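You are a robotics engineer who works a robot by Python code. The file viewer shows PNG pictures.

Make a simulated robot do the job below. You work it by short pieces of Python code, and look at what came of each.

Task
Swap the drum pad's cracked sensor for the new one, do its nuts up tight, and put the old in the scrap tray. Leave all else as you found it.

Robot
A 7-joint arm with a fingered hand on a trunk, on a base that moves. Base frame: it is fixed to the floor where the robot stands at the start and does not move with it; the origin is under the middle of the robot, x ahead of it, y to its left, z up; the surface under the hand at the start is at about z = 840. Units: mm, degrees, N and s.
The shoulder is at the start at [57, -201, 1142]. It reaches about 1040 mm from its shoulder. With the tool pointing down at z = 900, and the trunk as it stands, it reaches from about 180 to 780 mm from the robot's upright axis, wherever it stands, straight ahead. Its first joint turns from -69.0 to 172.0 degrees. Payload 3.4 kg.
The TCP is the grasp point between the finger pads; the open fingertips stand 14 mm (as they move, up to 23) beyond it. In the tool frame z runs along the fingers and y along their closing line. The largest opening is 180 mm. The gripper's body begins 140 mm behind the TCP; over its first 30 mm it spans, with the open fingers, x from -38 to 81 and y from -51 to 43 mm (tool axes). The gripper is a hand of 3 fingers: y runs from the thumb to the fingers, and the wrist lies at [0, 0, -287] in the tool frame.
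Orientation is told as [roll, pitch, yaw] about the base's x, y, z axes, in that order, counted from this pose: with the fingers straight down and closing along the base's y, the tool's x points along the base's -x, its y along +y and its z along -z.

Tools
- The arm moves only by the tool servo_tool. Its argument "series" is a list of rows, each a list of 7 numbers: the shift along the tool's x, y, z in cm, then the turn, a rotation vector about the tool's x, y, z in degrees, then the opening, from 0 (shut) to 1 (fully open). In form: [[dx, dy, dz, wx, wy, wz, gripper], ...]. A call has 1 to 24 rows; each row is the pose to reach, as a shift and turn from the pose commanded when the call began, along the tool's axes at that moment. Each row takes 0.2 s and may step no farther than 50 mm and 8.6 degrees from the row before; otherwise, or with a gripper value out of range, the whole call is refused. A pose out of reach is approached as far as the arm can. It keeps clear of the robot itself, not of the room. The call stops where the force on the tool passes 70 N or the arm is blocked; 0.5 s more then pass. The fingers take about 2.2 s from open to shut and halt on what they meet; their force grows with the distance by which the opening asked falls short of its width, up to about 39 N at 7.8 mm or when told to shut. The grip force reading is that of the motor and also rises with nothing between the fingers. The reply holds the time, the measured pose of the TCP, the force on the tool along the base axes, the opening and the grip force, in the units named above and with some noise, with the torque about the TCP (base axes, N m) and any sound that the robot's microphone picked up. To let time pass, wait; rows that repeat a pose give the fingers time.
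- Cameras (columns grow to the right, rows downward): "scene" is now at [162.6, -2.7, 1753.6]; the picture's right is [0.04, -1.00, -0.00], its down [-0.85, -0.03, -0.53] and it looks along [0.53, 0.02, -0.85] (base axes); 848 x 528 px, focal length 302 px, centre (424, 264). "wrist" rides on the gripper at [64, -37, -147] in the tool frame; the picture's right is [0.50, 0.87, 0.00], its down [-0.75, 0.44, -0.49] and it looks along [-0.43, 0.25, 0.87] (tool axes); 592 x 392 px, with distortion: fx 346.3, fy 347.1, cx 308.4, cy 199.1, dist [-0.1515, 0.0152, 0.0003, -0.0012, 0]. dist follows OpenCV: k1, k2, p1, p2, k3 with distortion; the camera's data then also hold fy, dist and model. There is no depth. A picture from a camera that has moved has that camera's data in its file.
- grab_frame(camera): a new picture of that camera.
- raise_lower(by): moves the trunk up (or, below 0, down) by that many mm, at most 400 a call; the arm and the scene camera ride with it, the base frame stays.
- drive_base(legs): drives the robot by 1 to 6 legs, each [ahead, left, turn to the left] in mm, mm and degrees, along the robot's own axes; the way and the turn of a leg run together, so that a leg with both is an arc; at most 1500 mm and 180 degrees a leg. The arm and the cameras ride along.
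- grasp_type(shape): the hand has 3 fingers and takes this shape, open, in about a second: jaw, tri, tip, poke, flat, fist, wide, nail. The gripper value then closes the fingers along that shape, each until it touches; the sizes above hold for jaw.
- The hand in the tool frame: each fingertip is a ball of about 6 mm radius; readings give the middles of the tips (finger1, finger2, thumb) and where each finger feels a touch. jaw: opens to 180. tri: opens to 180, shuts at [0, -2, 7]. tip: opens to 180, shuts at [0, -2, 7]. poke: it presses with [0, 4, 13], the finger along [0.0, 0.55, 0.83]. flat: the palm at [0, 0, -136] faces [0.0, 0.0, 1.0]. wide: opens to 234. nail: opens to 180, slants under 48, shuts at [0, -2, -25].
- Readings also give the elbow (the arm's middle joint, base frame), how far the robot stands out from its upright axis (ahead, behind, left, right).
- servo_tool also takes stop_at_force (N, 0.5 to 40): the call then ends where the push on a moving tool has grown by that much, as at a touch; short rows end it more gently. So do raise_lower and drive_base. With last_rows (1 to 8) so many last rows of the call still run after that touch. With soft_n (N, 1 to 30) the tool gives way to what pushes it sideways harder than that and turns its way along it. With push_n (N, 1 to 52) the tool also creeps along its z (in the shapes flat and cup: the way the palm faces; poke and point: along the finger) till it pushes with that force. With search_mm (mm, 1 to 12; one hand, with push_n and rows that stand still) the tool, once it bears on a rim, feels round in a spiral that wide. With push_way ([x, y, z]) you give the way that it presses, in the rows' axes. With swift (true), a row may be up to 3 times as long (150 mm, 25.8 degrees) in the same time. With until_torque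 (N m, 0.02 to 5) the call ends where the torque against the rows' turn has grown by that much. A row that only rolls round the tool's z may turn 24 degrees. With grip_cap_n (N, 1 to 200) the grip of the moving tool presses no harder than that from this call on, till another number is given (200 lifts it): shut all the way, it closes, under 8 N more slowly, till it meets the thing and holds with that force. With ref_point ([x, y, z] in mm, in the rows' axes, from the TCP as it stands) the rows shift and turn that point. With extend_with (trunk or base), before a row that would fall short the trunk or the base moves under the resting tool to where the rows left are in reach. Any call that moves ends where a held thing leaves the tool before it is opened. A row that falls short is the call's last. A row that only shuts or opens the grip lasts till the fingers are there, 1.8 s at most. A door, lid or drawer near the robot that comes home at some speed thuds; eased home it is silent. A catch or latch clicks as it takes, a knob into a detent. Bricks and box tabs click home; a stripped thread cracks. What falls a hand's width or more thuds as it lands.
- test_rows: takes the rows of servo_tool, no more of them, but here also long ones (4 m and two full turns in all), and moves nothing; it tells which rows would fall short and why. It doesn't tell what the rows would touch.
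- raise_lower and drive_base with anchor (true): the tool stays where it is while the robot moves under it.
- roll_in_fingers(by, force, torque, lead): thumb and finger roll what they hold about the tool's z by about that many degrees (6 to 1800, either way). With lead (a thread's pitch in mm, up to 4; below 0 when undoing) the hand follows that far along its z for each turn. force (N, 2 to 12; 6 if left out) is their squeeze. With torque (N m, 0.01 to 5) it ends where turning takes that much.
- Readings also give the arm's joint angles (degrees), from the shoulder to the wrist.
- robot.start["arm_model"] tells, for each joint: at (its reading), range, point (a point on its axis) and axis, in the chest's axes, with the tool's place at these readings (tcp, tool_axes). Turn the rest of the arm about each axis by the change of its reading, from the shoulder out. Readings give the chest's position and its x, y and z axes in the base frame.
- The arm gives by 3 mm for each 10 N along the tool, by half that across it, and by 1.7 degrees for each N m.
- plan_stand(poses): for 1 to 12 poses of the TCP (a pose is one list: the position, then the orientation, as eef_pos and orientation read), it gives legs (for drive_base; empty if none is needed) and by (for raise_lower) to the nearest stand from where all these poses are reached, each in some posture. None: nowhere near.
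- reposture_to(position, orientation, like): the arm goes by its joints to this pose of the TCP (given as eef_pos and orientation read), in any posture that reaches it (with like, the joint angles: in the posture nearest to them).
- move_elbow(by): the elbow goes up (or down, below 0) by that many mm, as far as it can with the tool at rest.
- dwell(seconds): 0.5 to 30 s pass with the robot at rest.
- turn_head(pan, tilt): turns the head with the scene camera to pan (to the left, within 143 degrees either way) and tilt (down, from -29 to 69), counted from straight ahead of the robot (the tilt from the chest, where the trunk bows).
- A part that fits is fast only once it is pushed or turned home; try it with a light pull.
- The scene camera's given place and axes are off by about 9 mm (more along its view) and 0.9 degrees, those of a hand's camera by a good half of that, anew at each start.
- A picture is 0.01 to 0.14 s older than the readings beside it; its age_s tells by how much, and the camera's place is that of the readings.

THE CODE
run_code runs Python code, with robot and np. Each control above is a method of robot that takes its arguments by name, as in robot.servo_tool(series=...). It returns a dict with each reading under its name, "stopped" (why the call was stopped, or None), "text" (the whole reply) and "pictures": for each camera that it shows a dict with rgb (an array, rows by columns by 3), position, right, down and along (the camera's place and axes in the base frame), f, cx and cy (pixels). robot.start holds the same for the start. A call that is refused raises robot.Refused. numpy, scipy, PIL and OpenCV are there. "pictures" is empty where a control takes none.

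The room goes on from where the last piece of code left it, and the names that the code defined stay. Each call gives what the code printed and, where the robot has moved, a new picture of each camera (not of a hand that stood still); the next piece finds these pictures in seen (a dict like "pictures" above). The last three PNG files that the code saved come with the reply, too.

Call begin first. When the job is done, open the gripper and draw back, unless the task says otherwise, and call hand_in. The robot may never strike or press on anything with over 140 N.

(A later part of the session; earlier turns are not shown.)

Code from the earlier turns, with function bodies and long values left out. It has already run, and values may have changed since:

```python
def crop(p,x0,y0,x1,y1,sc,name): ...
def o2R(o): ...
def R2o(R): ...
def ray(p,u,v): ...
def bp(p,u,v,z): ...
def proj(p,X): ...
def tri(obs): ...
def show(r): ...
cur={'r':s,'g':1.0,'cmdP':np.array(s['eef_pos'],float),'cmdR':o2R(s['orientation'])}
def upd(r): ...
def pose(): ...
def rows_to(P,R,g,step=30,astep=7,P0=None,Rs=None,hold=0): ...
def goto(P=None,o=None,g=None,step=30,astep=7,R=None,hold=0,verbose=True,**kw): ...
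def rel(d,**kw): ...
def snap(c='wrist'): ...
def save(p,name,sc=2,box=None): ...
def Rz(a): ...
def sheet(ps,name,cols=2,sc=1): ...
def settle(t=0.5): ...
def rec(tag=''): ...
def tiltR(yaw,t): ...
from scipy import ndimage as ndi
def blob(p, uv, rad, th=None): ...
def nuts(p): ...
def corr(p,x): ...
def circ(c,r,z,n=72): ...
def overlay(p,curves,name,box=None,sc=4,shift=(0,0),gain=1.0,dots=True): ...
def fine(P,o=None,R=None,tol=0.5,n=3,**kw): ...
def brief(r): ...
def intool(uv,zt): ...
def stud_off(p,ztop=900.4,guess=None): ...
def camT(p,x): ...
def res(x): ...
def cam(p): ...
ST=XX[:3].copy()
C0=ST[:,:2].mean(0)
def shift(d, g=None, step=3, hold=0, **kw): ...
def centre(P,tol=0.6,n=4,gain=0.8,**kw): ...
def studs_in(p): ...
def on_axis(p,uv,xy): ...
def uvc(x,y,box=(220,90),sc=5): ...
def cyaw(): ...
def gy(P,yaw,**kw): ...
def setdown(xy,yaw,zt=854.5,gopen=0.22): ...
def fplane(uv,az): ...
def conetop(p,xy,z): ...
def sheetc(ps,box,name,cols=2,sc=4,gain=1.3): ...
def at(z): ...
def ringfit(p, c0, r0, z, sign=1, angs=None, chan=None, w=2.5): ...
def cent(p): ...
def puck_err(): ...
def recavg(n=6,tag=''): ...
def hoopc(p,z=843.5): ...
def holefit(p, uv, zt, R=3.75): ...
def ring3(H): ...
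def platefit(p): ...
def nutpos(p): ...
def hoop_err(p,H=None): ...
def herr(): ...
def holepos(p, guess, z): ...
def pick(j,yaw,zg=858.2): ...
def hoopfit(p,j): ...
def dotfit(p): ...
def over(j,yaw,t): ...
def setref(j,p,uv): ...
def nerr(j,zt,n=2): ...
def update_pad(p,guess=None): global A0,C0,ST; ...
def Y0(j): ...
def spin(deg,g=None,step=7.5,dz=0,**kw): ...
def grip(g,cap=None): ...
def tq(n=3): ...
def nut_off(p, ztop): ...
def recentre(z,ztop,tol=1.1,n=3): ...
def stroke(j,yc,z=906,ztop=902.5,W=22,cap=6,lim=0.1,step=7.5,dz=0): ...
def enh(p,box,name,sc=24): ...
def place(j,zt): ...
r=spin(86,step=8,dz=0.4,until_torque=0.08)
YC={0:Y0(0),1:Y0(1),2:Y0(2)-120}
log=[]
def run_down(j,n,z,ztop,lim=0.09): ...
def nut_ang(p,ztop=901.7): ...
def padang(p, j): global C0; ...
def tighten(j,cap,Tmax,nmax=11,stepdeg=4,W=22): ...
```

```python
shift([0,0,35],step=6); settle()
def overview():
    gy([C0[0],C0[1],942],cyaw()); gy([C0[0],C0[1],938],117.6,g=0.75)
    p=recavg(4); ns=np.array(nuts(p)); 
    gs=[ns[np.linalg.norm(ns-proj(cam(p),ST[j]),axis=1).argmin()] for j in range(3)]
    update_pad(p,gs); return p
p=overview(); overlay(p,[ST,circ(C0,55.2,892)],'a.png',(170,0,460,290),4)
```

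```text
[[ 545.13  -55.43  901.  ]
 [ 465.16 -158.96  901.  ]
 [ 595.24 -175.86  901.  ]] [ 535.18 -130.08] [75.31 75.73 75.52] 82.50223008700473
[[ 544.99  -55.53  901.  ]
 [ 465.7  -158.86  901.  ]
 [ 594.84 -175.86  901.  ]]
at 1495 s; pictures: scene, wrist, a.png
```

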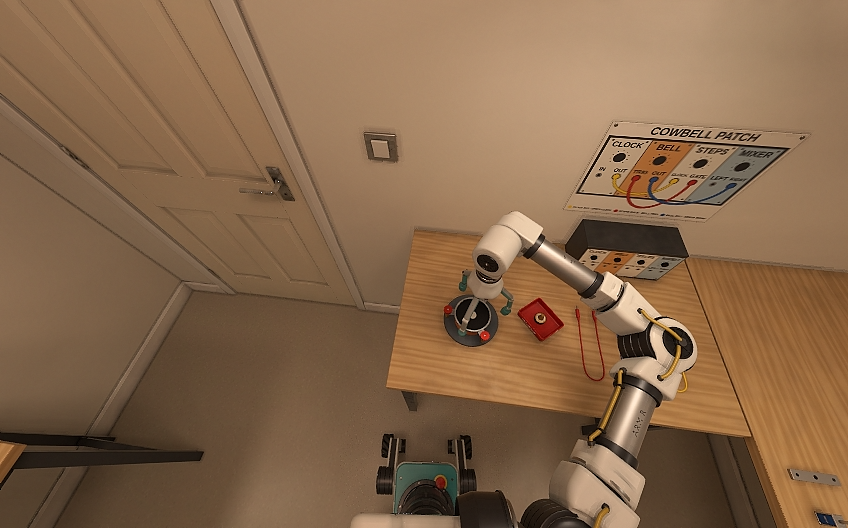

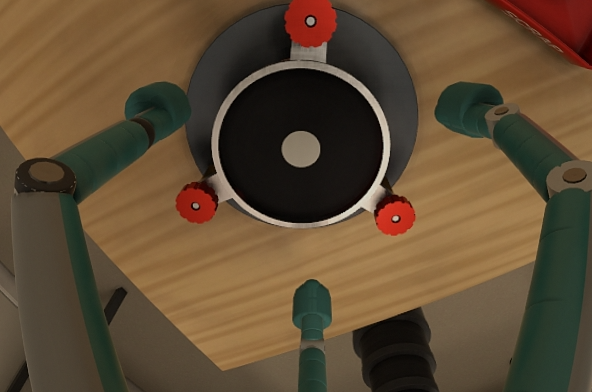

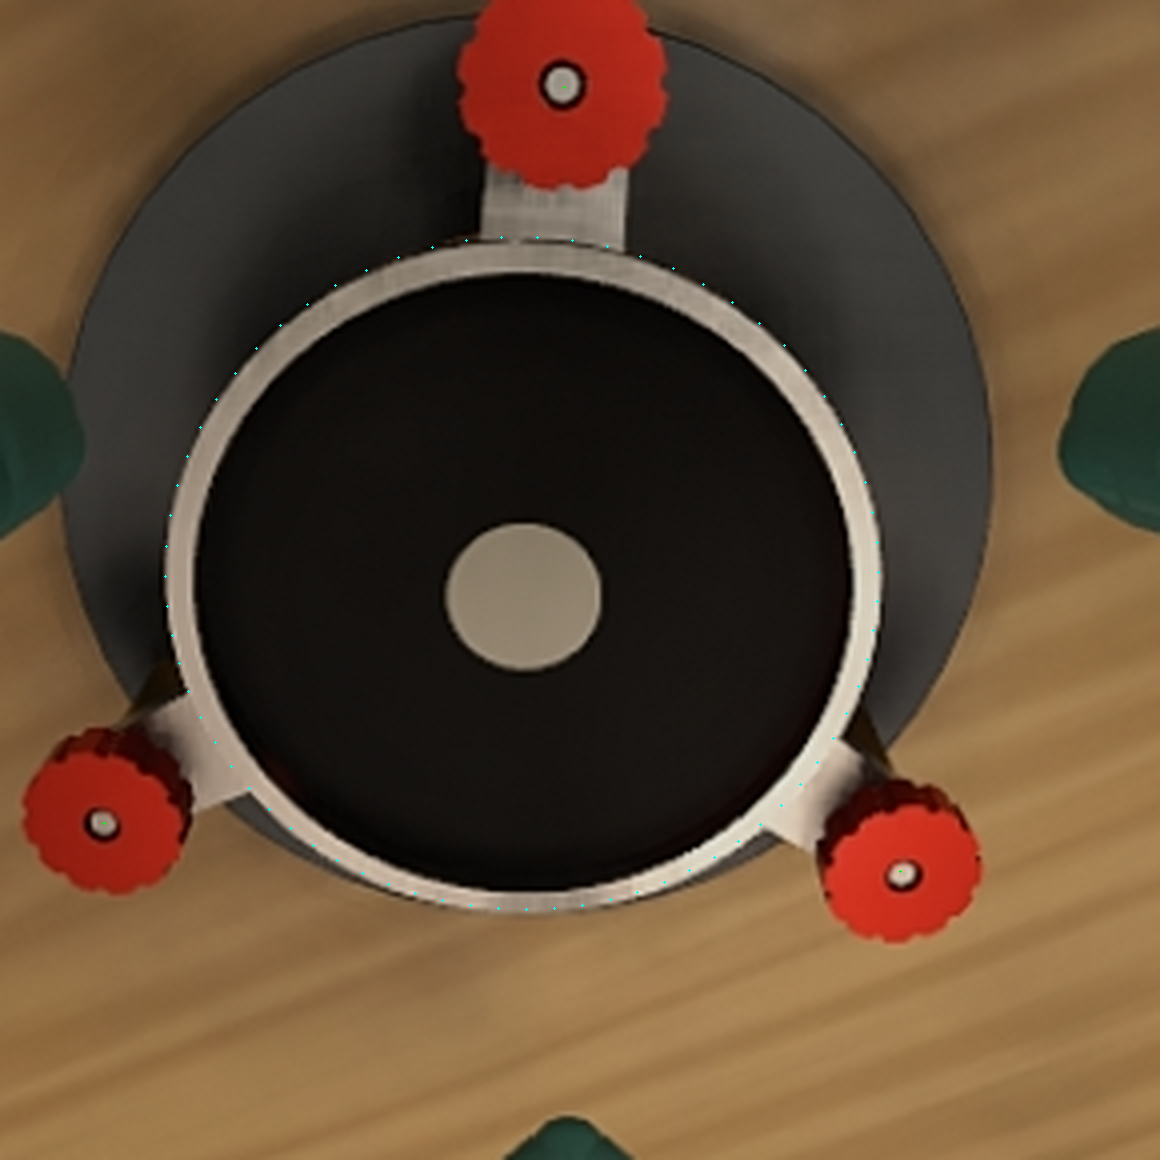

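```python
def padang(p,j):
    o=nut_off(p,901.7); c=p['P'][:2]+o; q=cam(p)
    angs=[a for a in np.arange(0,360,8) if proj(q,[C0[0]+15*np.cos(np.radians(a)),C0[1]+15*np.sin(np.radians(a)),885.6])[1]>1]
    d=C0
    for i in range(2): d=ringfit(p,d,12.2,885.6,sign=1,chan=lambda im:im.mean(2),w=5,angs=angs)[0][:2]
    return d.round(1),float(round(np.degrees(np.arctan2(*(c-d)[::-1])),1))
def to_nut(j,yaw):
    P=pose()[0]
    if P[2]<930: shift([0,0,940-P[2]],step=6); settle()
    gy([*ST[j,:2],940],yaw,g=0.19); gy([*ST[j,:2],918],yaw,step=8)
    p=rec(); o=nut_off(p,901.7); shift([*o,906-p['P'][2]],step=3,stop_at_force=2.5); settle()
def tighten(j,cap,Tmax,ystart,nmax=11,stepdeg=4,push=4):
    grip(0.17); spin(cyaw()-ystart,step=15); d=recentre(904.8,901.7,tol=0.9)
    p=rec(); a0=padang(p,j)[1]; n0=nut_ang(p)[0]; print('open',d,n0,padang(p,j)); Tb=tq(6)[0][2]
    grip(0.0,7); grip(0.0,cap)
    upd(robot.servo_tool(series=[[0,0,0,0,0,0,0.0]]*4,push_n=push))
    T,F=tq(2); y0=cyaw(); p=rec(); print('grip',cur['r']['finger_force'],'T %.3f'%(T[2]-Tb),F,nut_ang(p)[0],'bias %.3f'%Tb,p['P'])
    hist=[]
    for i in range(nmax):
        r=spin(stepdeg,step=2,push_n=push); snd=[l for l in r['text'].split('\n') if 'sound' in l or 'hear' in l]
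        T,F=tq(4); p=rec(); pa=padang(p,j); hist.append(T[2]-Tb)
        print('turn %.1f'%(y0-cyaw()),'T %.3f'%(T[2]-Tb),F,'nut',nut_ang(p)[0],'pad',pa,'z',p['P'][2],snd,r['stopped'])
        if T[2]-Tb>Tmax or snd or abs(pa[1]-a0)>2 or p['P'][2]<902: break
    grip(0.17); p=rec(); print('released',nut_ang(p)[0],padang(p,j))
    return p
to_nut(0,Y0(0)+22)
p=tighten(0,19,0.2,Y0(0)+22)
```

```text
open [ 0.05 -0.27  1.6 ] 2.7 (array([ 535. , -131.3]), 82.0)
grip 18.8 T -0.020 [2.37 6.66 2.45] nan bias -0.005 [544.5 -54.  899.9]
Traceback (most recent call last):
  File "code78", line 28, in <module>
    p=tighten(0,19,0.2,Y0(0)+22)
  File "code78", line 22, in tighten
    T,F=tq(4); p=rec(); pa=padang(p,j); hist.append(T[2]-Tb)
                           ~~~~~~^^^^^
  File "code78", line 3, in padang
    o=nut_off(p,901.7); c=p['P'][:2]+o; q=cam(p)
                          ~~~~~~~~~~^~
TypeError: unsupported operand type(s) for +: 'float' and 'NoneType'
at 1518 s; pictures: scene, wrist
```

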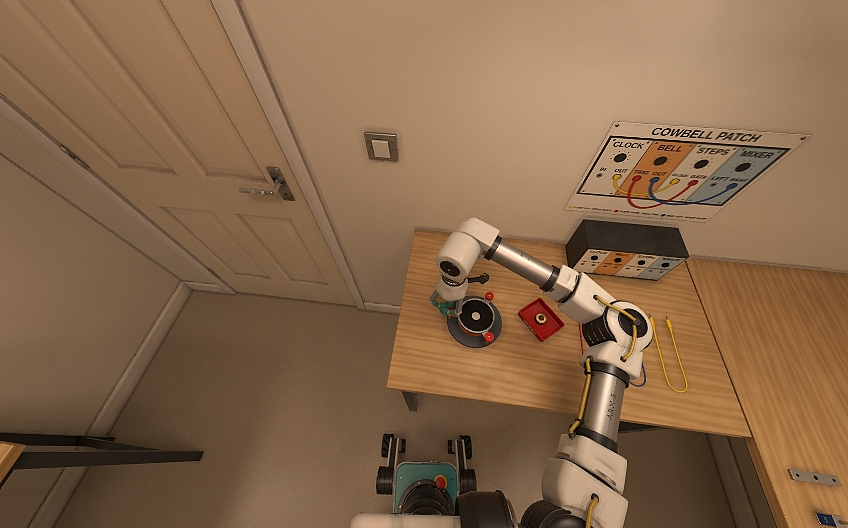

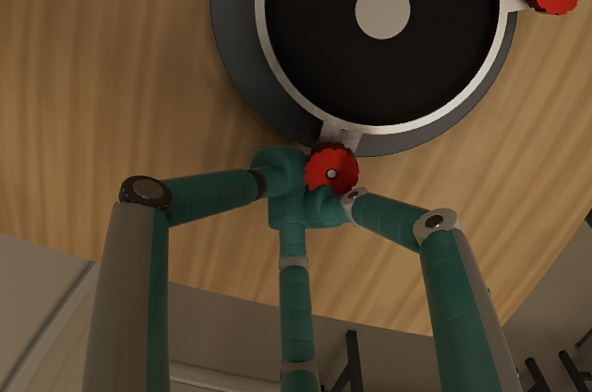

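```python
brief(settle())
r=upd(robot.servo_tool(series=[[0,0,0,0,0,0,0.04]]*2,grip_cap_n=4)); cur['g']=0.04; brief(settle())
r=shift([0,0,22],step=2,stop_at_force=5); brief(settle())
p=rec(); save(p,'a.png',2)
```

```text
time 1518.9; eef_pos [547.0, -55.5, 898.1]; orientation [0.0, -0.5, 70.5]; ft_force [5.2, 2.6, 1.8]; mean force [5.98, 2.95, 1.93]; ft_torque [0.0, -0.03, 0.05]; gripper_width 2.1; finger_force 19.0; fingertips [[-16.5, 3.3, 1.9], [-6.1, -9.1, 4.3], [0.3, -8.3, 6.8]]; 
time 1522.4; eef_pos [549.2, -46.6, 904.4]; orientation [0.1, -0.9, 70.5]; ft_force [5.1, 15.3, 12.9]; mean force [4.97, 14.62, 11.12]; ft_torque [-0.1, 0.12, -0.1]; gripper_width 7.5; finger_force 0.1; fingertips [[4.4, 3.4, 4.7], [-8.6, 4.7, 6.5], [0.0, -9.8, 6.4]]; touch [[14.1, 7.9, 2.5], None, None]; 
STOP stopped in row 5: the force on the tool changed by as much as was asked; the commanded pose now lies on the row's line, as far along as the tool got
time 1524.5; eef_pos [547.4, -49.8, 906.2]; orientation [0.1, -0.4, 70.5]; ft_force [0.7, -0.4, -0.8]; mean force [0.68, -0.7, -0.23]; ft_torque [0.0, 0.01, 0.0]; gripper_width 6.8; finger_force 0.1; fingertips [[5.6, 4.2, 6.3], [-8.6, 4.7, 6.5], [0.0, -9.8, 6.4]];
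at 1525 s; pictures: scene, wrist, a.png
```

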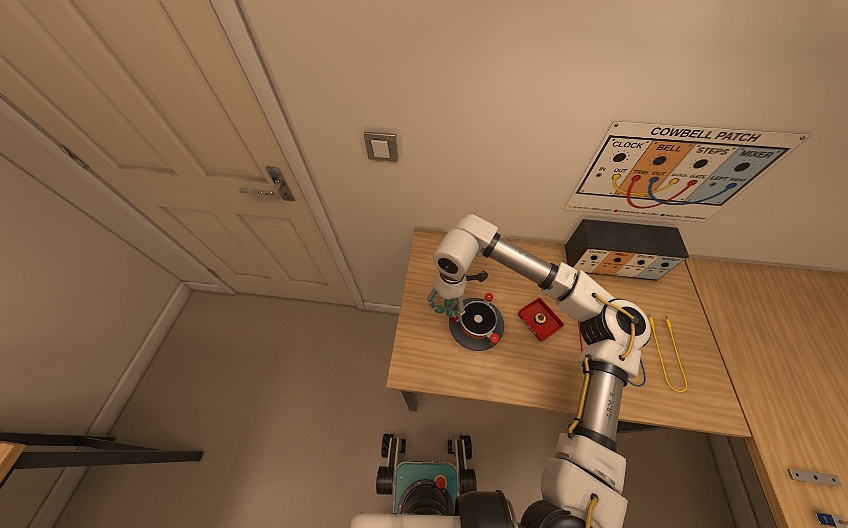

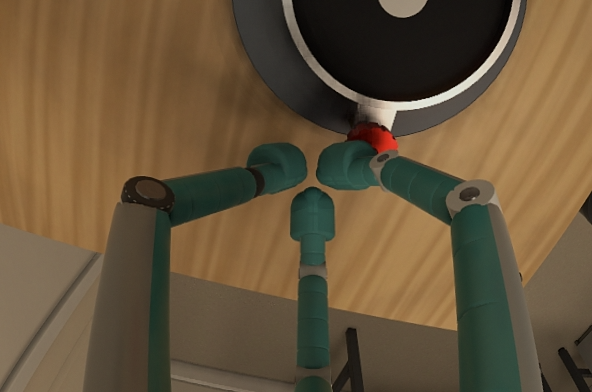

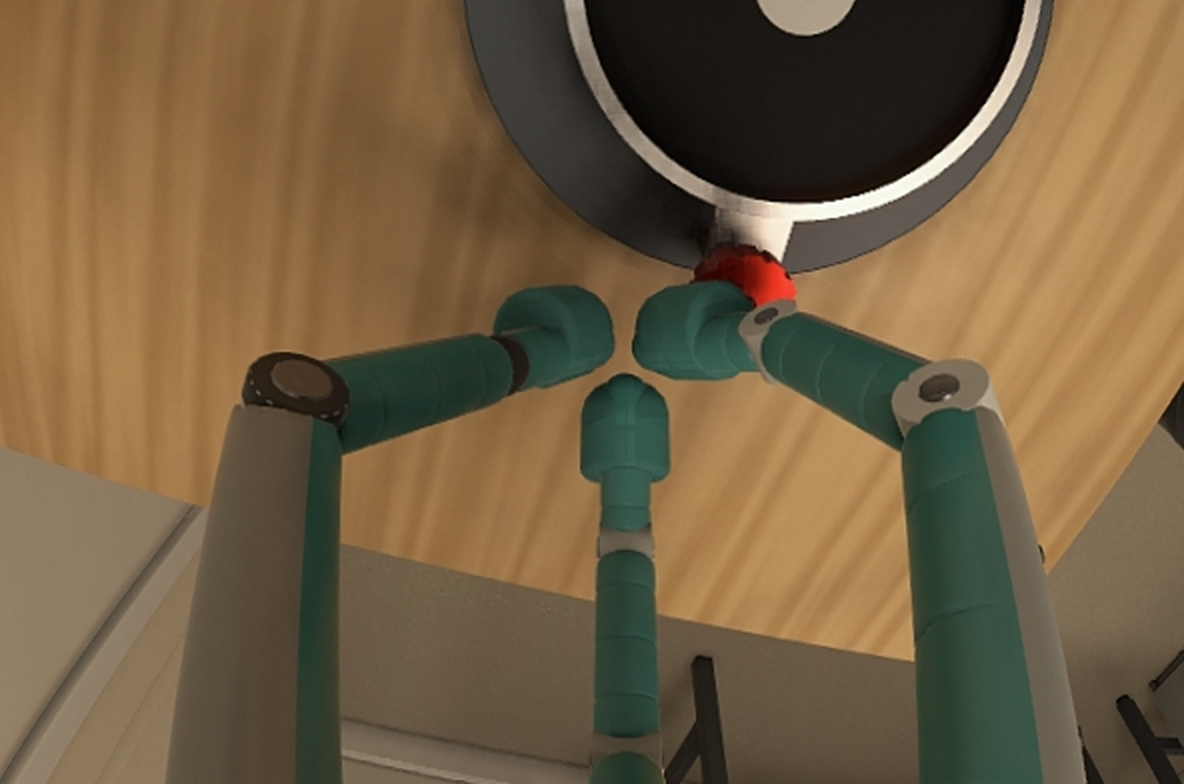

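```python
r=shift([2,3,35],step=4,stop_at_force=4); brief(settle())
gy([530,-145,945],117.6); goto(g=0.75,hold=2,verbose=False)
p=recavg(4); print(nuts(p)); save(p,'a.png',3,(150,0,500,300))
```

```text
time 1527.7; eef_pos [549.6, -48.1, 941.5]; orientation [0.2, -0.5, 70.4]; ft_force [0.1, -0.1, 0.9]; mean force [0.24, -0.13, 0.08]; ft_torque [-0.01, 0.02, 0.01]; gripper_width 7.2; finger_force 0.0; fingertips [[9.0, 5.0, 7.8], [-8.6, 4.7, 6.5], [0.0, -9.8, 6.4]]; 
[(np.float64(311.82), np.float64(30.58)), (np.float64(420.09615384615387), np.float64(206.92307692307693)), (np.float64(228.0), np.float64(218.9245283018868))]
at 1533 s; pictures: scene, wrist, a.png
```

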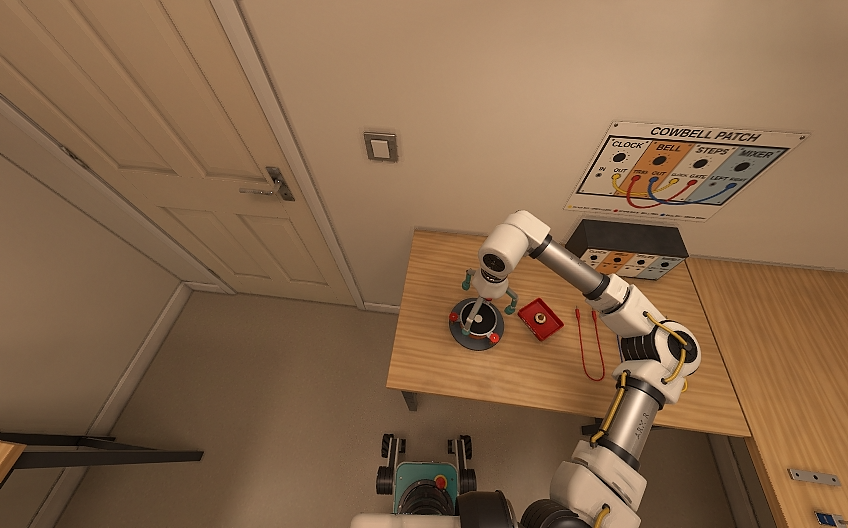

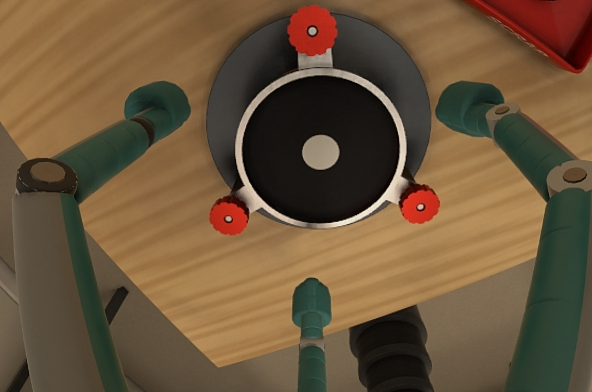

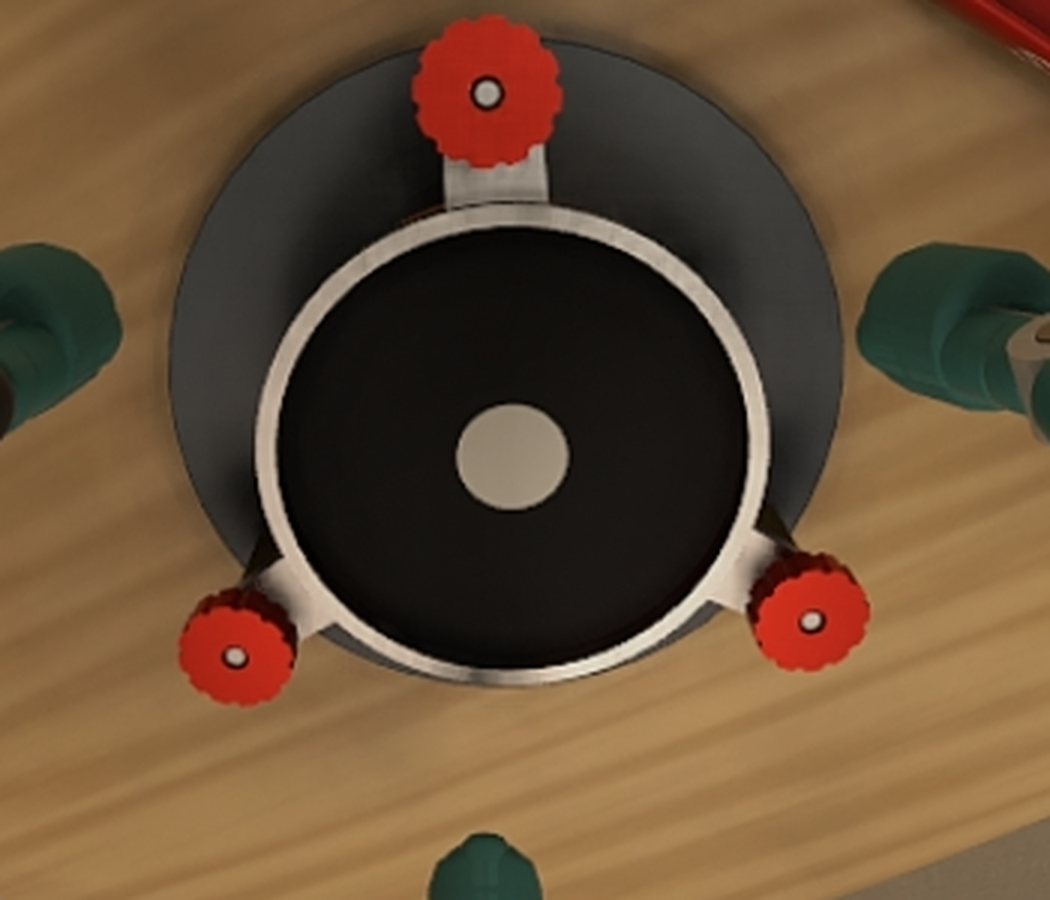

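```python
update_pad(p,[(228,218.9),(420.1,206.9),(311.8,30.6)])
def tighten(j,cap,Tmax,ystart,nmax=11,stepdeg=4):
    grip(0.17); spin(cyaw()-ystart,step=15); d=recentre(905.2,901.7,tol=0.8,n=4)
    p=rec(); a0=padang(p,j)[1]; n0=nut_ang(p)[0]; print('open',d,p['P'],n0,padang(p,j)); Tb=tq(6)[0][2]
    if d is None or np.linalg.norm(d[:2])>1.5: print('off'); return p
    grip(0.0,7); grip(0.0,cap)
    T,F=tq(2); y0=cyaw(); p=rec(); print('grip',cur['r']['finger_force'],cur['r']['gripper_width'],'T %.3f'%(T[2]-Tb),F,nut_ang(p)[0],'bias %.3f'%Tb,p['P'])
    for i in range(nmax):
        r=spin(stepdeg,step=2,dz=0.3 if F[2]<0.5 else 0); snd=[l for l in r['text'].split('\n') if 'sound' in l or 'hear' in l]
        p=rec(); o=nut_off(p,901.7)
        if o is None or np.linalg.norm(o)>3.5 or cur['r']['gripper_width']<16: print('slipping',o); break
        T,F=tq(4); p=rec(); pa=padang(p,j)
        print('turn %.1f'%(y0-cyaw()),'T %.3f'%(T[2]-Tb),F,'nut',nut_ang(p)[0],'pad',pa,'z',p['P'][2],'o',o,snd,r['stopped'])
        if T[2]-Tb>Tmax or snd or abs(pa[1]-a0)>1.8 or np.linalg.norm(F)>8: break
    grip(0.17); p=rec(); print('released',nut_ang(p)[0],padang(p,j))
    return p
to_nut(0,Y0(0)+22)
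p=tighten(0,15,0.2,Y0(0)+22)
```

```text
[[ 522.45  -72.06  901.  ]
 [ 459.22 -186.37  901.  ]
 [ 590.19 -183.25  901.  ]] [ 523.95 -147.23] [75.18 75.65 75.4 ] 91.25737805670964
[[ 522.3   -72.04  901.  ]
 [ 459.67 -186.25  901.  ]
 [ 589.89 -183.39  901.  ]]
open [ 0.09  0.01 -0.3 ] [522.6 -73.1 905.5] 4.9 (array([ 523.6, -148.8]), 90.7)
grip 15.6 23.2 T 0.050 [0.52 0.21 0.04] 3.6 bias -0.000 [523.  -73.  904.9]
turn 3.9 T -0.055 [2.03 1.04 0.03] nut 5.1 pad (array([ 522.7, -147.8]), 90.6) z 905.7 o [ 0.22 -1.69] [] None
turn 7.9 T 0.060 [-3.96  0.99  0.2 ] nut 5.4 pad (array([ 523.7, -147.9]), 90.7) z 904.6 o [ 1.03 -0.29] [] None
slipping None
Traceback (most recent call last):
  File "code81", line 19, in <module>
    p=tighten(0,15,0.2,Y0(0)+22)
  File "code81", line 16, in tighten
    grip(0.17); p=rec(); print('released',nut_ang(p)[0],padang(p,j))
                                                        ~~~~~~^^^^^
  File "code78", line 3, in padang
    o=nut_off(p,901.7); c=p['P'][:2]+o; q=cam(p)
                          ~~~~~~~~~~^~
TypeError: unsupported operand type(s) for +: 'float' and 'NoneType'
at 1566 s; pictures: scene, wrist
```

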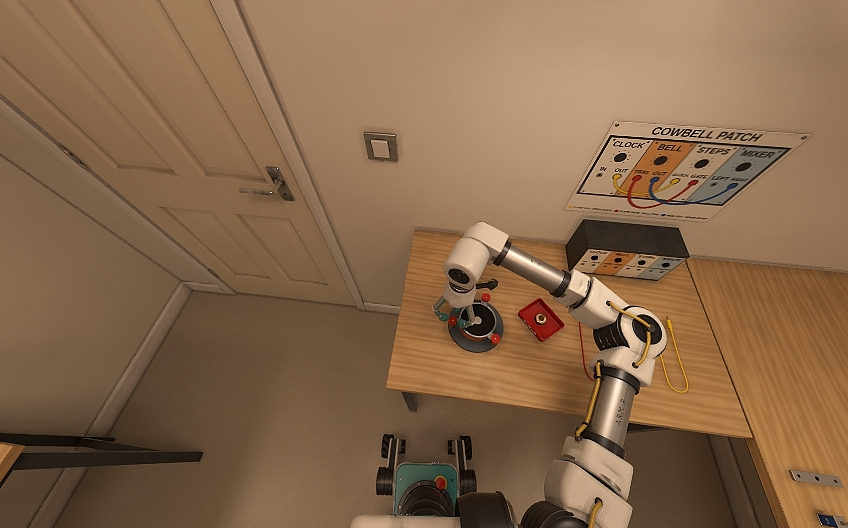

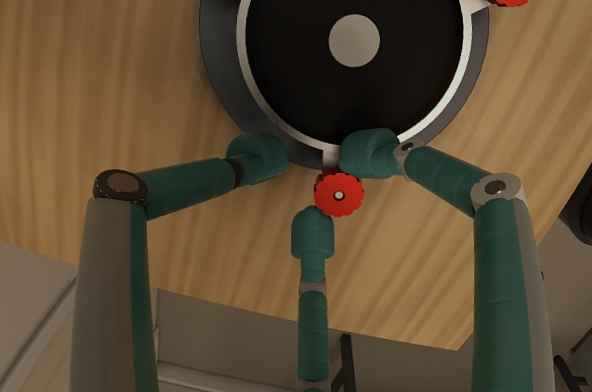

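```python
brief(settle())
r=shift([0,0,35],step=3,stop_at_force=4); brief(settle())
gy([525,-145,945],117.6); goto(g=0.75,hold=2,verbose=False)
p=recavg(4); ns=np.array(nuts(p)); print(ns)
gs=[ns[np.linalg.norm(ns-proj(cam(p),ST[j]),axis=1).argmin()] for j in range(3)]
update_pad(p,gs); save(p,'a.png',3,(150,0,500,300))
```

```text
time 1566.8; eef_pos [526.2, -74.9, 906.8]; orientation [-0.5, -0.2, 70.7]; ft_force [-0.9, -0.5, -1.1]; mean force [0.48, 0.15, 0.2]; ft_torque [0.0, 0.03, -0.01]; gripper_width 30.2; finger_force 0.1; fingertips [[18.7, 11.6, 7.5], [-18.6, 11.3, 8.2], [-0.4, -20.5, 7.0]]; 
time 1570.1; eef_pos [522.2, -70.3, 939.5]; orientation [0.1, -0.1, 71.1]; ft_force [0.4, -0.4, 0.6]; mean force [0.27, -0.17, 0.43]; ft_torque [-0.01, 0.01, -0.01]; gripper_width 30.2; finger_force 0.1; fingertips [[18.9, 11.1, 8.2], [-18.6, 11.3, 8.2], [-0.4, -20.5, 7.0]]; 
[[288.66  36.08]
 [400.82 193.64]
 [416.65 202.56]
 [225.8  228.61]]
[[ 510.87  -68.49  901.  ]
 [ 458.34 -187.75  901.  ]
 [ 588.25 -172.72  901.  ]] [ 519.15 -142.99] [74.95 75.51 75.22] 96.47290159604789
[[ 510.68  -68.26  901.  ]
 [ 458.68 -187.69  901.  ]
 [ 588.1  -173.    901.  ]]
at 1575 s; pictures: scene, wrist, a.png
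```

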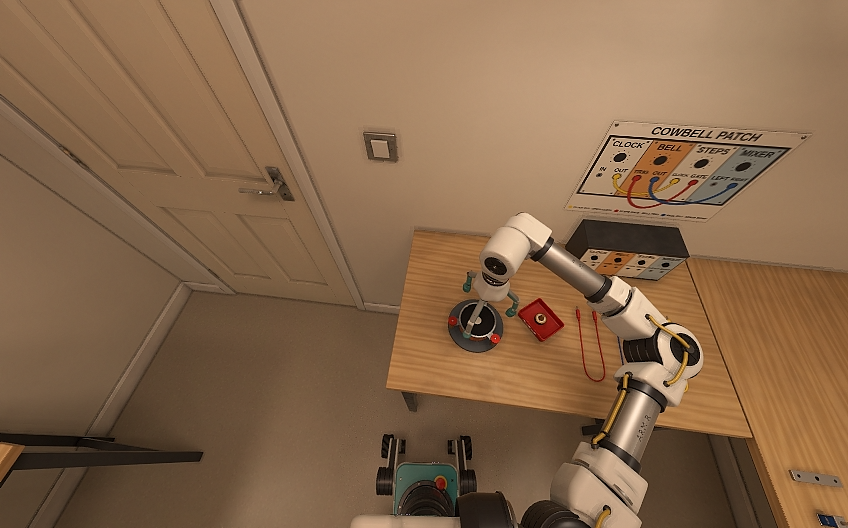

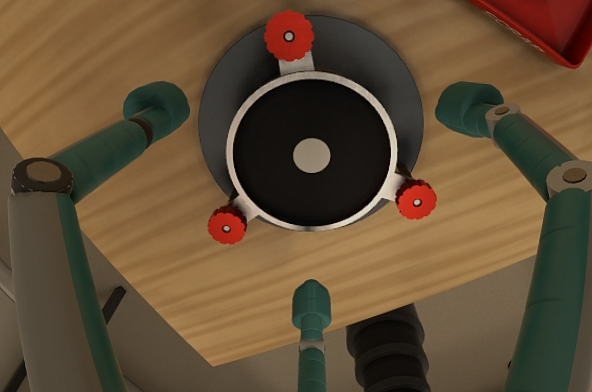

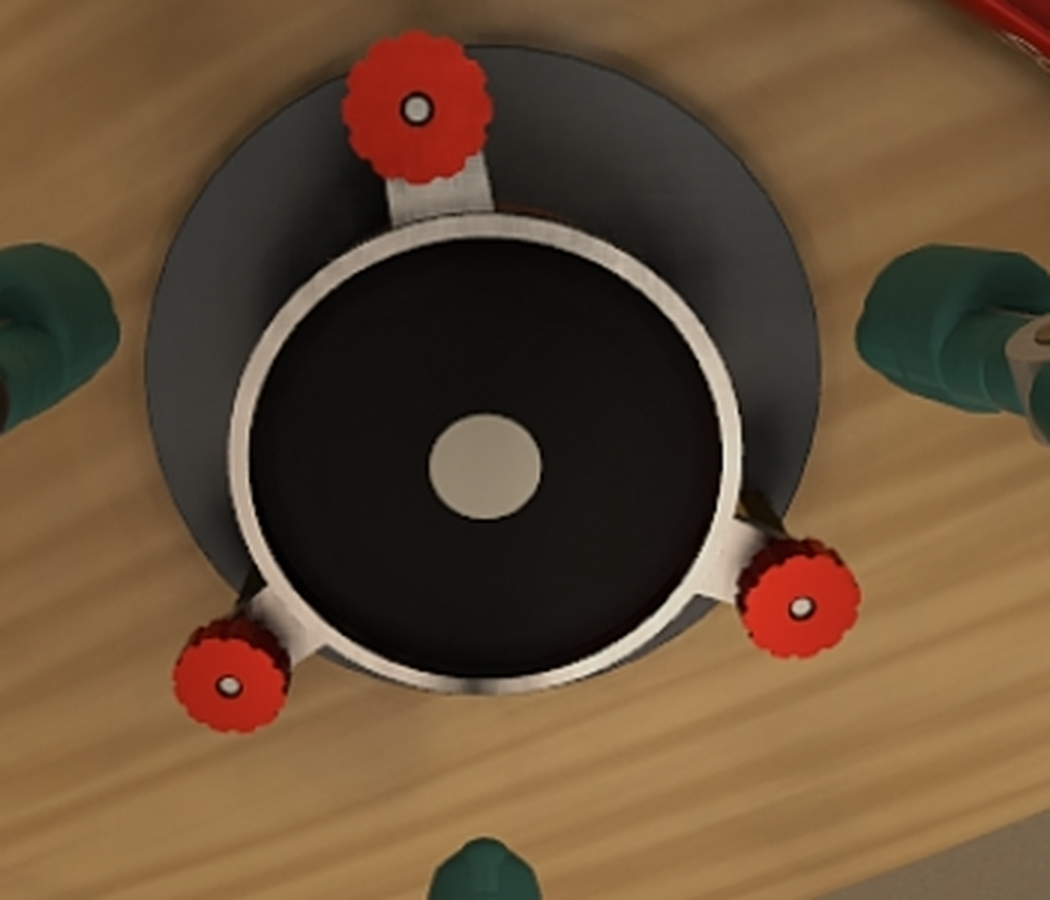

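```python
def rel_ang(p,j):
    try:
        pa=padang(p,j); return round((nut_ang(p)[0]-pa[1])%30,1),pa
    except Exception as e: return None,None
def quick(j,cap,ystart,deg=24,g=0.105):
    global C0
    grip(0.17); spin(cyaw()-ystart,step=15); d=recentre(905.0,901.7,tol=0.9,n=4)
    if d is None or np.linalg.norm(d[:2])>1.6: print('off',d); return None
    p=recavg(2); n0,pa0=rel_ang(p,j); Tb=tq(3)[0][2]
    grip(g,cap); f0=cur['r']['finger_force']; y0=cyaw()
    r=spin(deg,step=4,dz=0.3,until_torque=0.24); T1=r['ft_torque'][2]; snd=[l for l in r['text'].split('\n') if 'sound' in l or 'hear' in l]
    r2=settle(); T2=r2['ft_torque'][2]; yt=y0-cyaw()
    grip(0.17); p=recavg(2); n1,pa1=rel_ang(p,j)
    dn=None if n1 is None else round((n0-n1+4)%30-4,1)
    print('hand %.1f'%yt,'grip',f0,r2['finger_force'],'w',r2['gripper_width'],'T %.2f %.2f (bias %.3f)'%(T1,T2,Tb),'F',r2['mean force'],'nut turned',dn,'pad',pa0,pa1,snd,r['stopped'])
    if pa1 is not None: C0=pa1[0].copy()
    return dn,(T1+T2)/2-Tb,(None if pa1 is None else pa0[1]-pa1[1])
to_nut(0,Y0(0)+12)
for i in range(3):
    o=quick(0,10,Y0(0)+12)
    if o is None or o[0] is None or abs(o[2])>2: break
```

```text
hand 23.2 grip 9.2 10.3 w 23.3 T 0.16 0.19 (bias 0.013) F [-0.71, -0.74, 0.1] nut turned 8.4 pad (array([ 519. , -144.1]), 95.9) (array([ 520.3, -145. ]), 96.0) [] None
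hand 23.6 grip 6.7 10.2 w 25.4 T 0.15 0.16 (bias -0.010) F [0.81, -0.55, -0.4] nut turned 1.2 pad (array([ 519.3, -144.5]), 95.8) (array([ 520. , -144.5]), 95.9) [] None
hand 23.8 grip 7.0 9.9 w 26.1 T 0.13 0.18 (bias -0.010) F [0.85, -1.1, 0.11] nut turned 0.9 pad (array([ 519.9, -144.5]), 95.8) (array([ 520.1, -144.3]), 96.0) [] None
at 1610 s; pictures: scene, wrist
```

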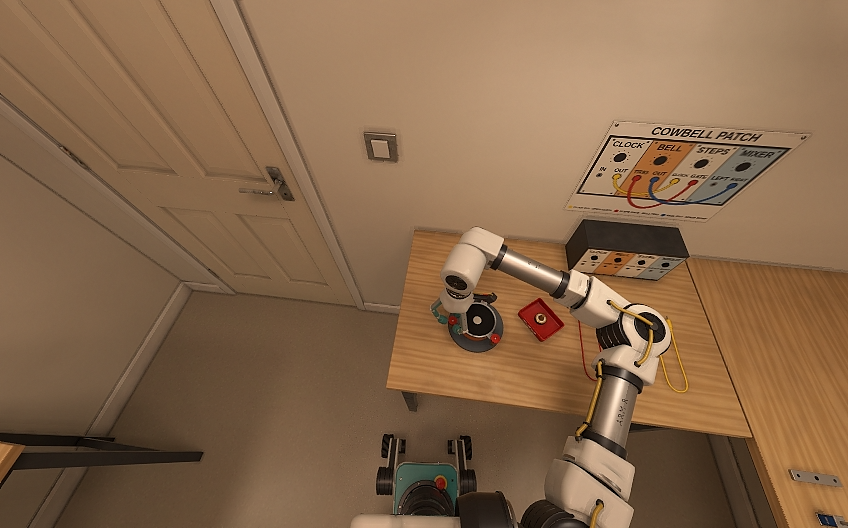

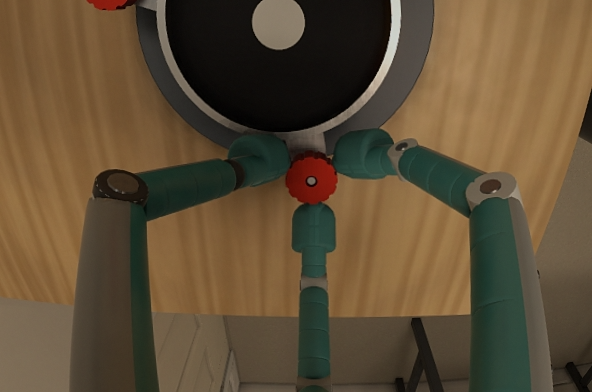

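```python
def refresh(j):
    global ST,A0,C0
    p=rec(); c,a=padang(p,j); A0=(a-120*j+180)%360-180; C0=c.copy()
    ST=np.array([[*(c+75.2*np.array([np.cos(np.radians(A0+120*k)),np.sin(np.radians(A0+120*k))])),901] for k in range(3)]); print(C0,A0)
refresh(0); grip(0.2)
to_nut(1,Y0(1)+12)
for i in range(5):
    o=quick(1,10,Y0(1)+12)
    if o is None or o[0] is None or abs(o[2])>2: break
    if i>0 and o[0]<2.5 and o[1]>0.13: break
```

```text
[ 520.1 -144.2] 96.0
hand 23.7 grip 7.2 10.1 w 24.4 T 0.16 0.12 (bias -0.000) F [1.48, -0.02, 0.32] nut turned 11.9 pad (array([ 521.1, -143.3]), -143.3) (array([ 519.7, -143.1]), -143.3) [] None
hand 23.6 grip 6.5 10.4 w 24.3 T 0.11 0.17 (bias -0.010) F [2.07, 2.03, -0.02] nut turned 0.3 pad (array([ 519.8, -143.2]), -143.3) (array([ 521. , -141.6]), -143.3) [] None
at 1643 s; pictures: scene, wrist
```

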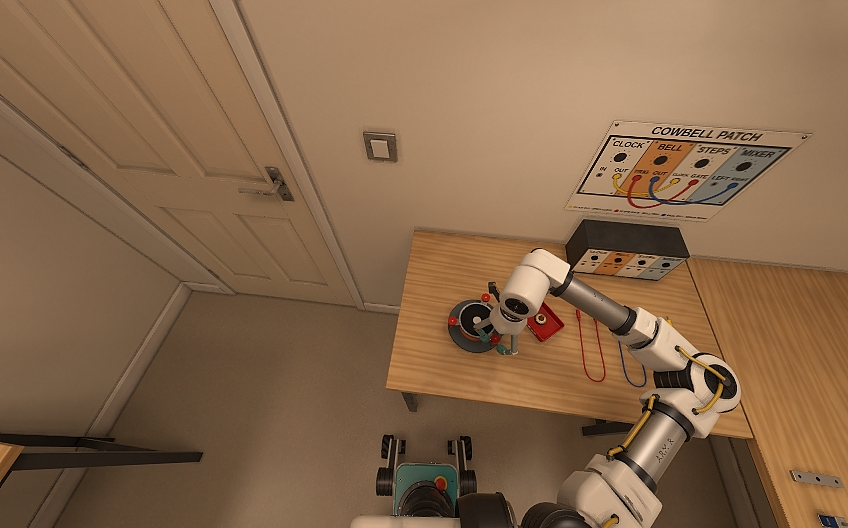

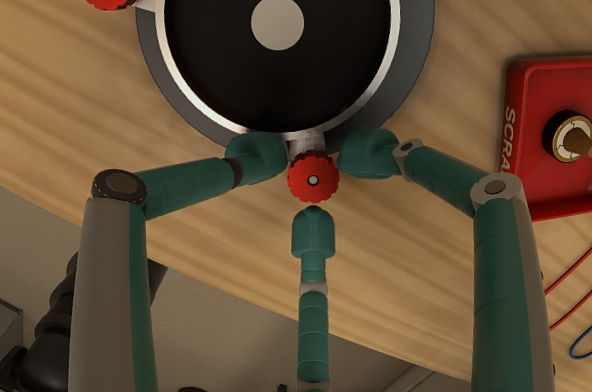

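```python
for i in range(2):
    o=quick(1,12,Y0(1)+12,g=0.10)
    if o is None or o[0] is None or abs(o[2])>1.5: break
refresh(1); grip(0.2)
to_nut(2,301); print(cur['r']['joint angles'])
for i in range(2):
    o=quick(2,12,301,deg=20,g=0.10)
    if o is None or o[0] is None or abs(o[2])>1.5: break
```

```text
hand 23.6 grip 7.7 11.9 w 24.5 T 0.18 0.15 (bias 0.010) F [0.45, 1.17, -0.05] nut turned 2.9 pad (array([ 520.7, -143.7]), -143.3) (array([ 520.7, -142.7]), -143.4) [] None
hand 23.6 grip 11.9 12.0 w 23.2 T 0.16 0.10 (bias 0.010) F [-0.81, 0.97, 0.05] nut turned 0.2 pad (array([ 520.8, -142.9]), -143.3) (array([ 520.5, -142.1]), -143.3) [] None
[ 520.5 -142.2] 96.69999999999999
[97.0, 42.9, -76.7, 89.0, -91.7, 102.5, -165.0]
hand 19.8 grip 12.4 11.0 w 23.0 T 0.19 0.20 (bias -0.010) F [-2.28, -1.35, 0.16] nut turned 5.4 pad (array([ 519., -143.]), -23.4) (array([ 519.3, -143.7]), -23.3) [] None
hand 19.6 grip 8.5 12.0 w 25.5 T 0.19 0.18 (bias -0.007) F [-3.19, -1.26, -0.23] nut turned 0.5 pad (array([ 519.7, -142.5]), -23.6) (array([ 518.2, -144.8]), -23.2) [] None
at 1699 s; pictures: scene, wrist
```

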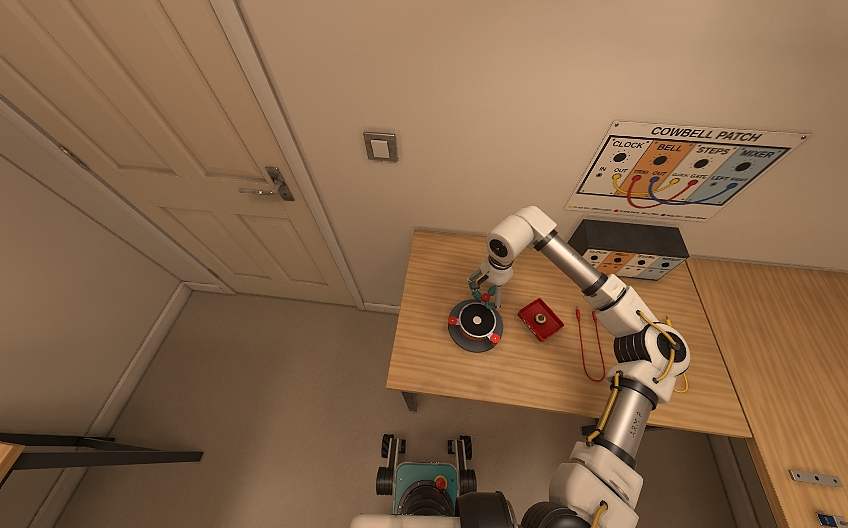

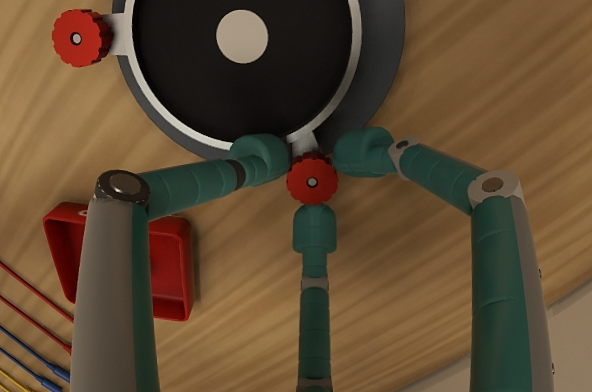

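```python
refresh(2); grip(0.2)
to_nut(0,Y0(0)+12)
for ys in (12,2):
    o=quick(0,12,Y0(0)+ys,deg=20,g=0.10)
    if o is None or o[0] is None or abs(o[2])>1.5: break
refresh(0); grip(0.2)
to_nut(1,Y0(1)+20)
for ys in (20,3):
    o=quick(1,12,Y0(1)+ys,deg=20,g=0.10)
    if o is None or o[0] is None or abs(o[2])>1.5: break
```

```text
[ 518.2 -144.8] 96.80000000000001
hand 19.8 grip 11.9 11.7 w 24.8 T 0.08 0.14 (bias -0.013) F [0.5, 0.04, 0.12] nut turned 0.5 pad (array([ 519.8, -144.1]), 96.0) (array([ 520.1, -143.7]), 96.1) [] None
hand 19.7 grip 11.5 12.2 w 25.3 T 0.15 0.16 (bias 0.000) F [-0.68, -0.43, 0.06] nut turned 3.7 pad (array([ 519.6, -143.9]), 95.9) (array([ 520.3, -144.9]), 95.9) [] None
[ 520.5 -144.9] 96.0
hand 19.6 grip 8.4 12.3 w 24.2 T 0.16 0.16 (bias 0.000) F [0.53, 0.89, 0.06] nut turned 9.0 pad (array([ 520.9, -143.9]), -143.4) (array([ 520. , -142.7]), -143.3) [] None
hand 19.7 grip 12.3 12.1 w 24.4 T 0.08 0.11 (bias -0.003) F [0.07, 0.03, -0.26] nut turned 0.4 pad (array([ 519.3, -143.6]), -143.3) (array([ 521.7, -144. ]), -143.6) [] None
at 1770 s; pictures: scene, wrist
```

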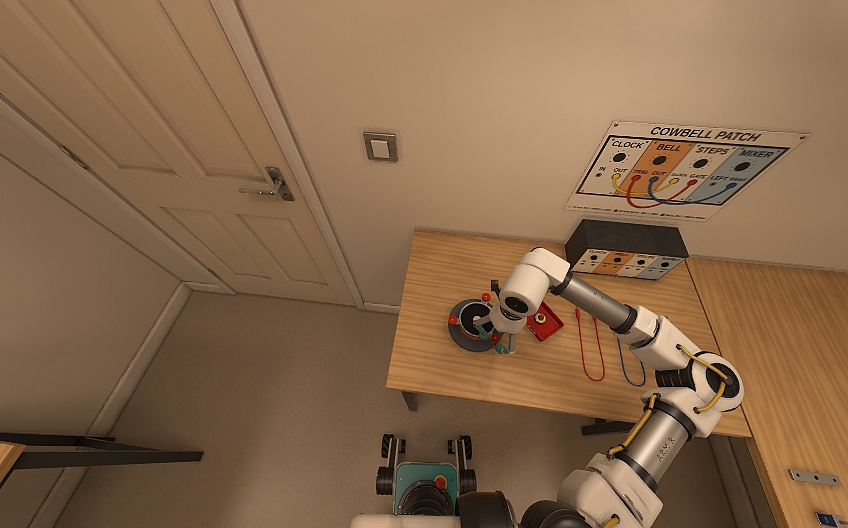

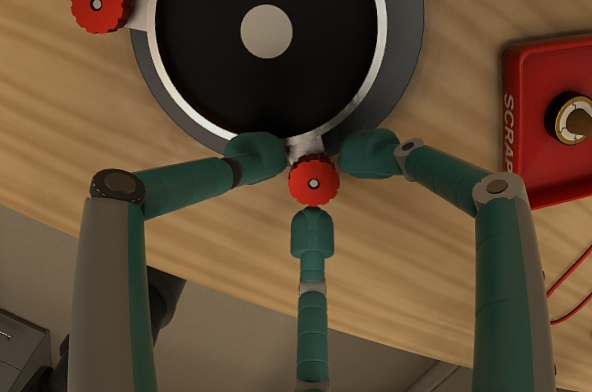

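```python
def quick(j,cap,ystart,deg=24,g=0.105,lim=0.21):
    global C0
    grip(0.17); spin(cyaw()-ystart,step=15); d=recentre(905.2,901.7,tol=0.9,n=4)
    if d is None or np.linalg.norm(d[:2])>1.6: print('off',d); return None
    p=recavg(2); n0,pa0=rel_ang(p,j); Tb=tq(3)[0][2]
    grip(g,cap); r=grip(g,cap); f0=cur['r']['finger_force']; y0=cyaw(); Ts=[];snd=[]
    for k in range(deg//8):
        r=spin(8,step=4,dz=0.1); Ts.append(r['ft_torque'][2]); snd+=[l for l in r['text'].split('\n') if 'sound' in l or 'hear' in l]
        if snd or r['stopped'] or np.linalg.norm(r['ft_force'])>7 or (len(Ts)>1 and np.mean(Ts[-2:])-Tb>lim): break
    r2=settle(); T2=r2['ft_torque'][2]; yt=y0-cyaw()
    grip(0.17); p=recavg(2); n1,pa1=rel_ang(p,j)
    dn=None if n1 is None else round((n0-n1+4)%30-4,1)
    print('hand %.1f'%yt,'grip',f0,r2['finger_force'],'w',r2['gripper_width'],'T',Ts,T2,'bias %.3f'%Tb,'F',r2['mean force'],'nut turned',dn,'pad',pa0,pa1,snd,r['stopped'])
    if pa1 is not None: C0=pa1[0].copy()
    return dn,(Ts[-1]+T2)/2-Tb,(None if pa1 is None else pa0[1]-pa1[1])
for i in range(2):
    o=quick(1,12,Y0(1)+20,deg=40,g=0.10,lim=0.195)
    if o is None or o[0] is None or abs(o[2])>1.5 or o[1]>0.185: break
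```

```text
hand 31.2 grip 12.3 12.1 w 25.2 T [0.06, 0.15, 0.19, 0.24] 0.21 bias 0.003 F [-1.71, 0.84, -0.2] nut turned 14.0 pad (array([ 521.7, -145. ]), -143.9) (array([ 520.4, -143.2]), -143.7) [] None
at 1784 s; pictures: scene, wrist
```

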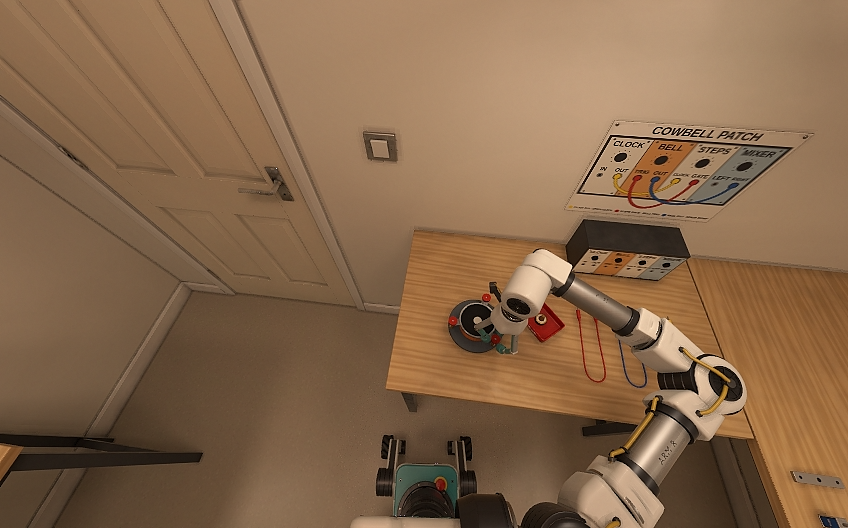

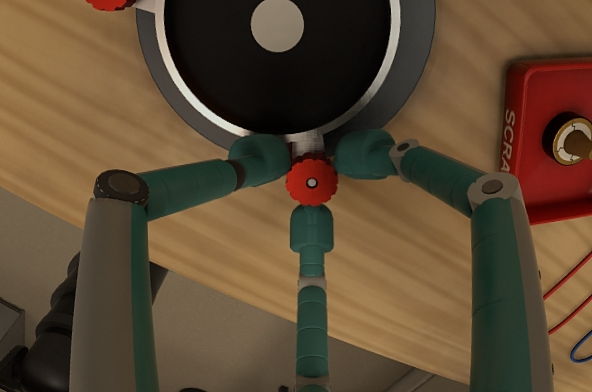

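```python
refresh(1); grip(0.2)
to_nut(0,Y0(0)+20)
for i in range(2):
    o=quick(0,12,Y0(0)+20,deg=40,g=0.10,lim=0.195)
    if o is None or o[0] is None or abs(o[2])>1.5 or o[1]>0.19: break
if o is not None and o[0] is not None:
    refresh(0); grip(0.2)
    to_nut(2,305); print(cur['r']['joint angles'])
    o=quick(2,12,305,deg=24,g=0.10,lim=0.195)
```

```text
[ 520.4 -143.3] 96.30000000000001
hand 31.7 grip 8.0 12.0 w 24.4 T [0.1, 0.19, 0.19, 0.27] 0.12 bias 0.000 F [0.62, 1.85, -0.63] nut turned 20.3 pad (array([ 520.6, -146.1]), 95.5) (array([ 520.1, -146.3]), 95.6) [] None
[ 520.1 -146.3] 95.60000000000002
[98.4, 43.6, -79.3, 89.1, -90.3, 100.7, -169.2]
hand 23.4 grip 8.2 11.7 w 24.8 T [0.01, 0.08, 0.19] 0.15 bias 0.000 F [-1.4, 0.32, 0.08] nut turned 0.5 pad (array([ 519.2, -143.3]), -23.9) (array([ 520. , -143.6]), -23.9) [] None
at 1843 s; pictures: scene, wrist
```

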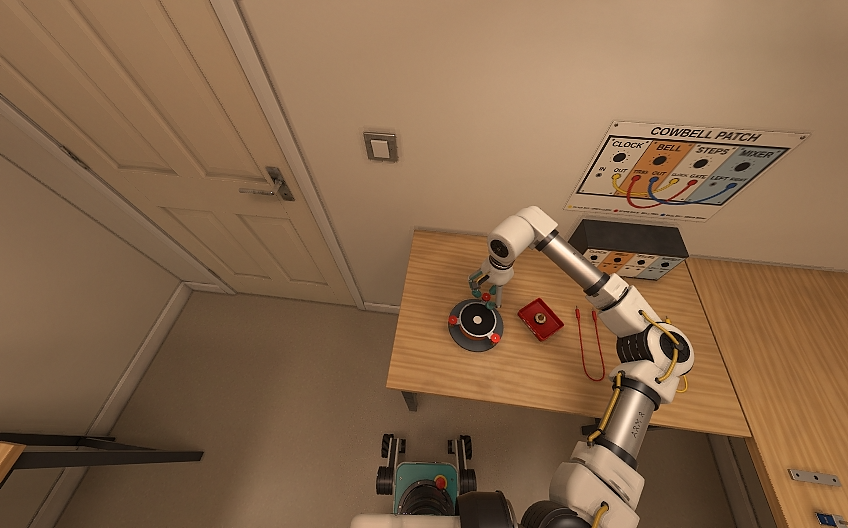

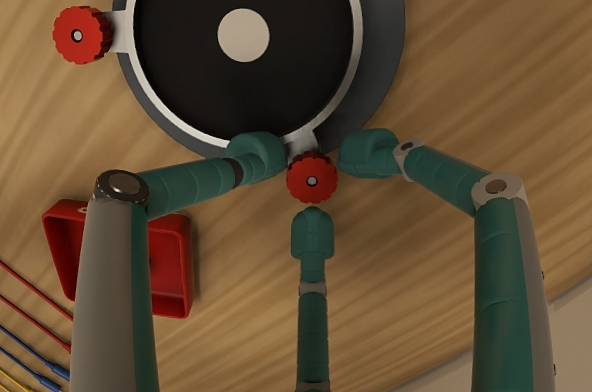

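```python
refresh(2); grip(0.2)
to_nut(0,Y0(0)+15)
def check(j,ystart):
    grip(0.17); spin(cyaw()-ystart,step=15); d=recentre(905.2,901.7,tol=0.9,n=4)
    p=recavg(2); n0,pa0=rel_ang(p,j); grip(0.105,10); grip(0.105,10); Ts=[]; keys=set()
    for k in range(5):
        r=spin(5,step=2.5); r2=settle(); Ts.append(round((r['ft_torque'][2]+r2['ft_torque'][2])/2,3)); keys|=set(r)|set(r2)
        if Ts[-1]>0.15: break
    grip(0.17); p=recavg(2); n1,pa1=rel_ang(p,j)
    print(j,'T',Ts,'nut turned',round((n0-n1+4)%30-4,1),pa0,pa1,sorted(keys))
check(0,Y0(0)+15)
```

```text
[ 520.4 -144.2] 96.19999999999999
0 T [0.02, 0.055, 0.075, 0.12, 0.195] nut turned 0.0 (array([ 520.4, -145.5]), 95.5) (array([ 519.6, -145. ]), 95.5) ['chest axes', 'chest position', 'eef_pos', 'elbow', 'finger_force', 'fingertips', 'ft_force', 'ft_torque', 'gripper_width', 'head pan, tilt', 'joint angles', "joints allow a turn about the tool's z of", 'mean force', 'orientation', 'pictures', 'robot x, y, heading', 'shape', 'stands out', 'stopped', 'text', 'time', 'touch', 'trunk travel left (down, up)']
at 1871 s; pictures: scene, wrist
```

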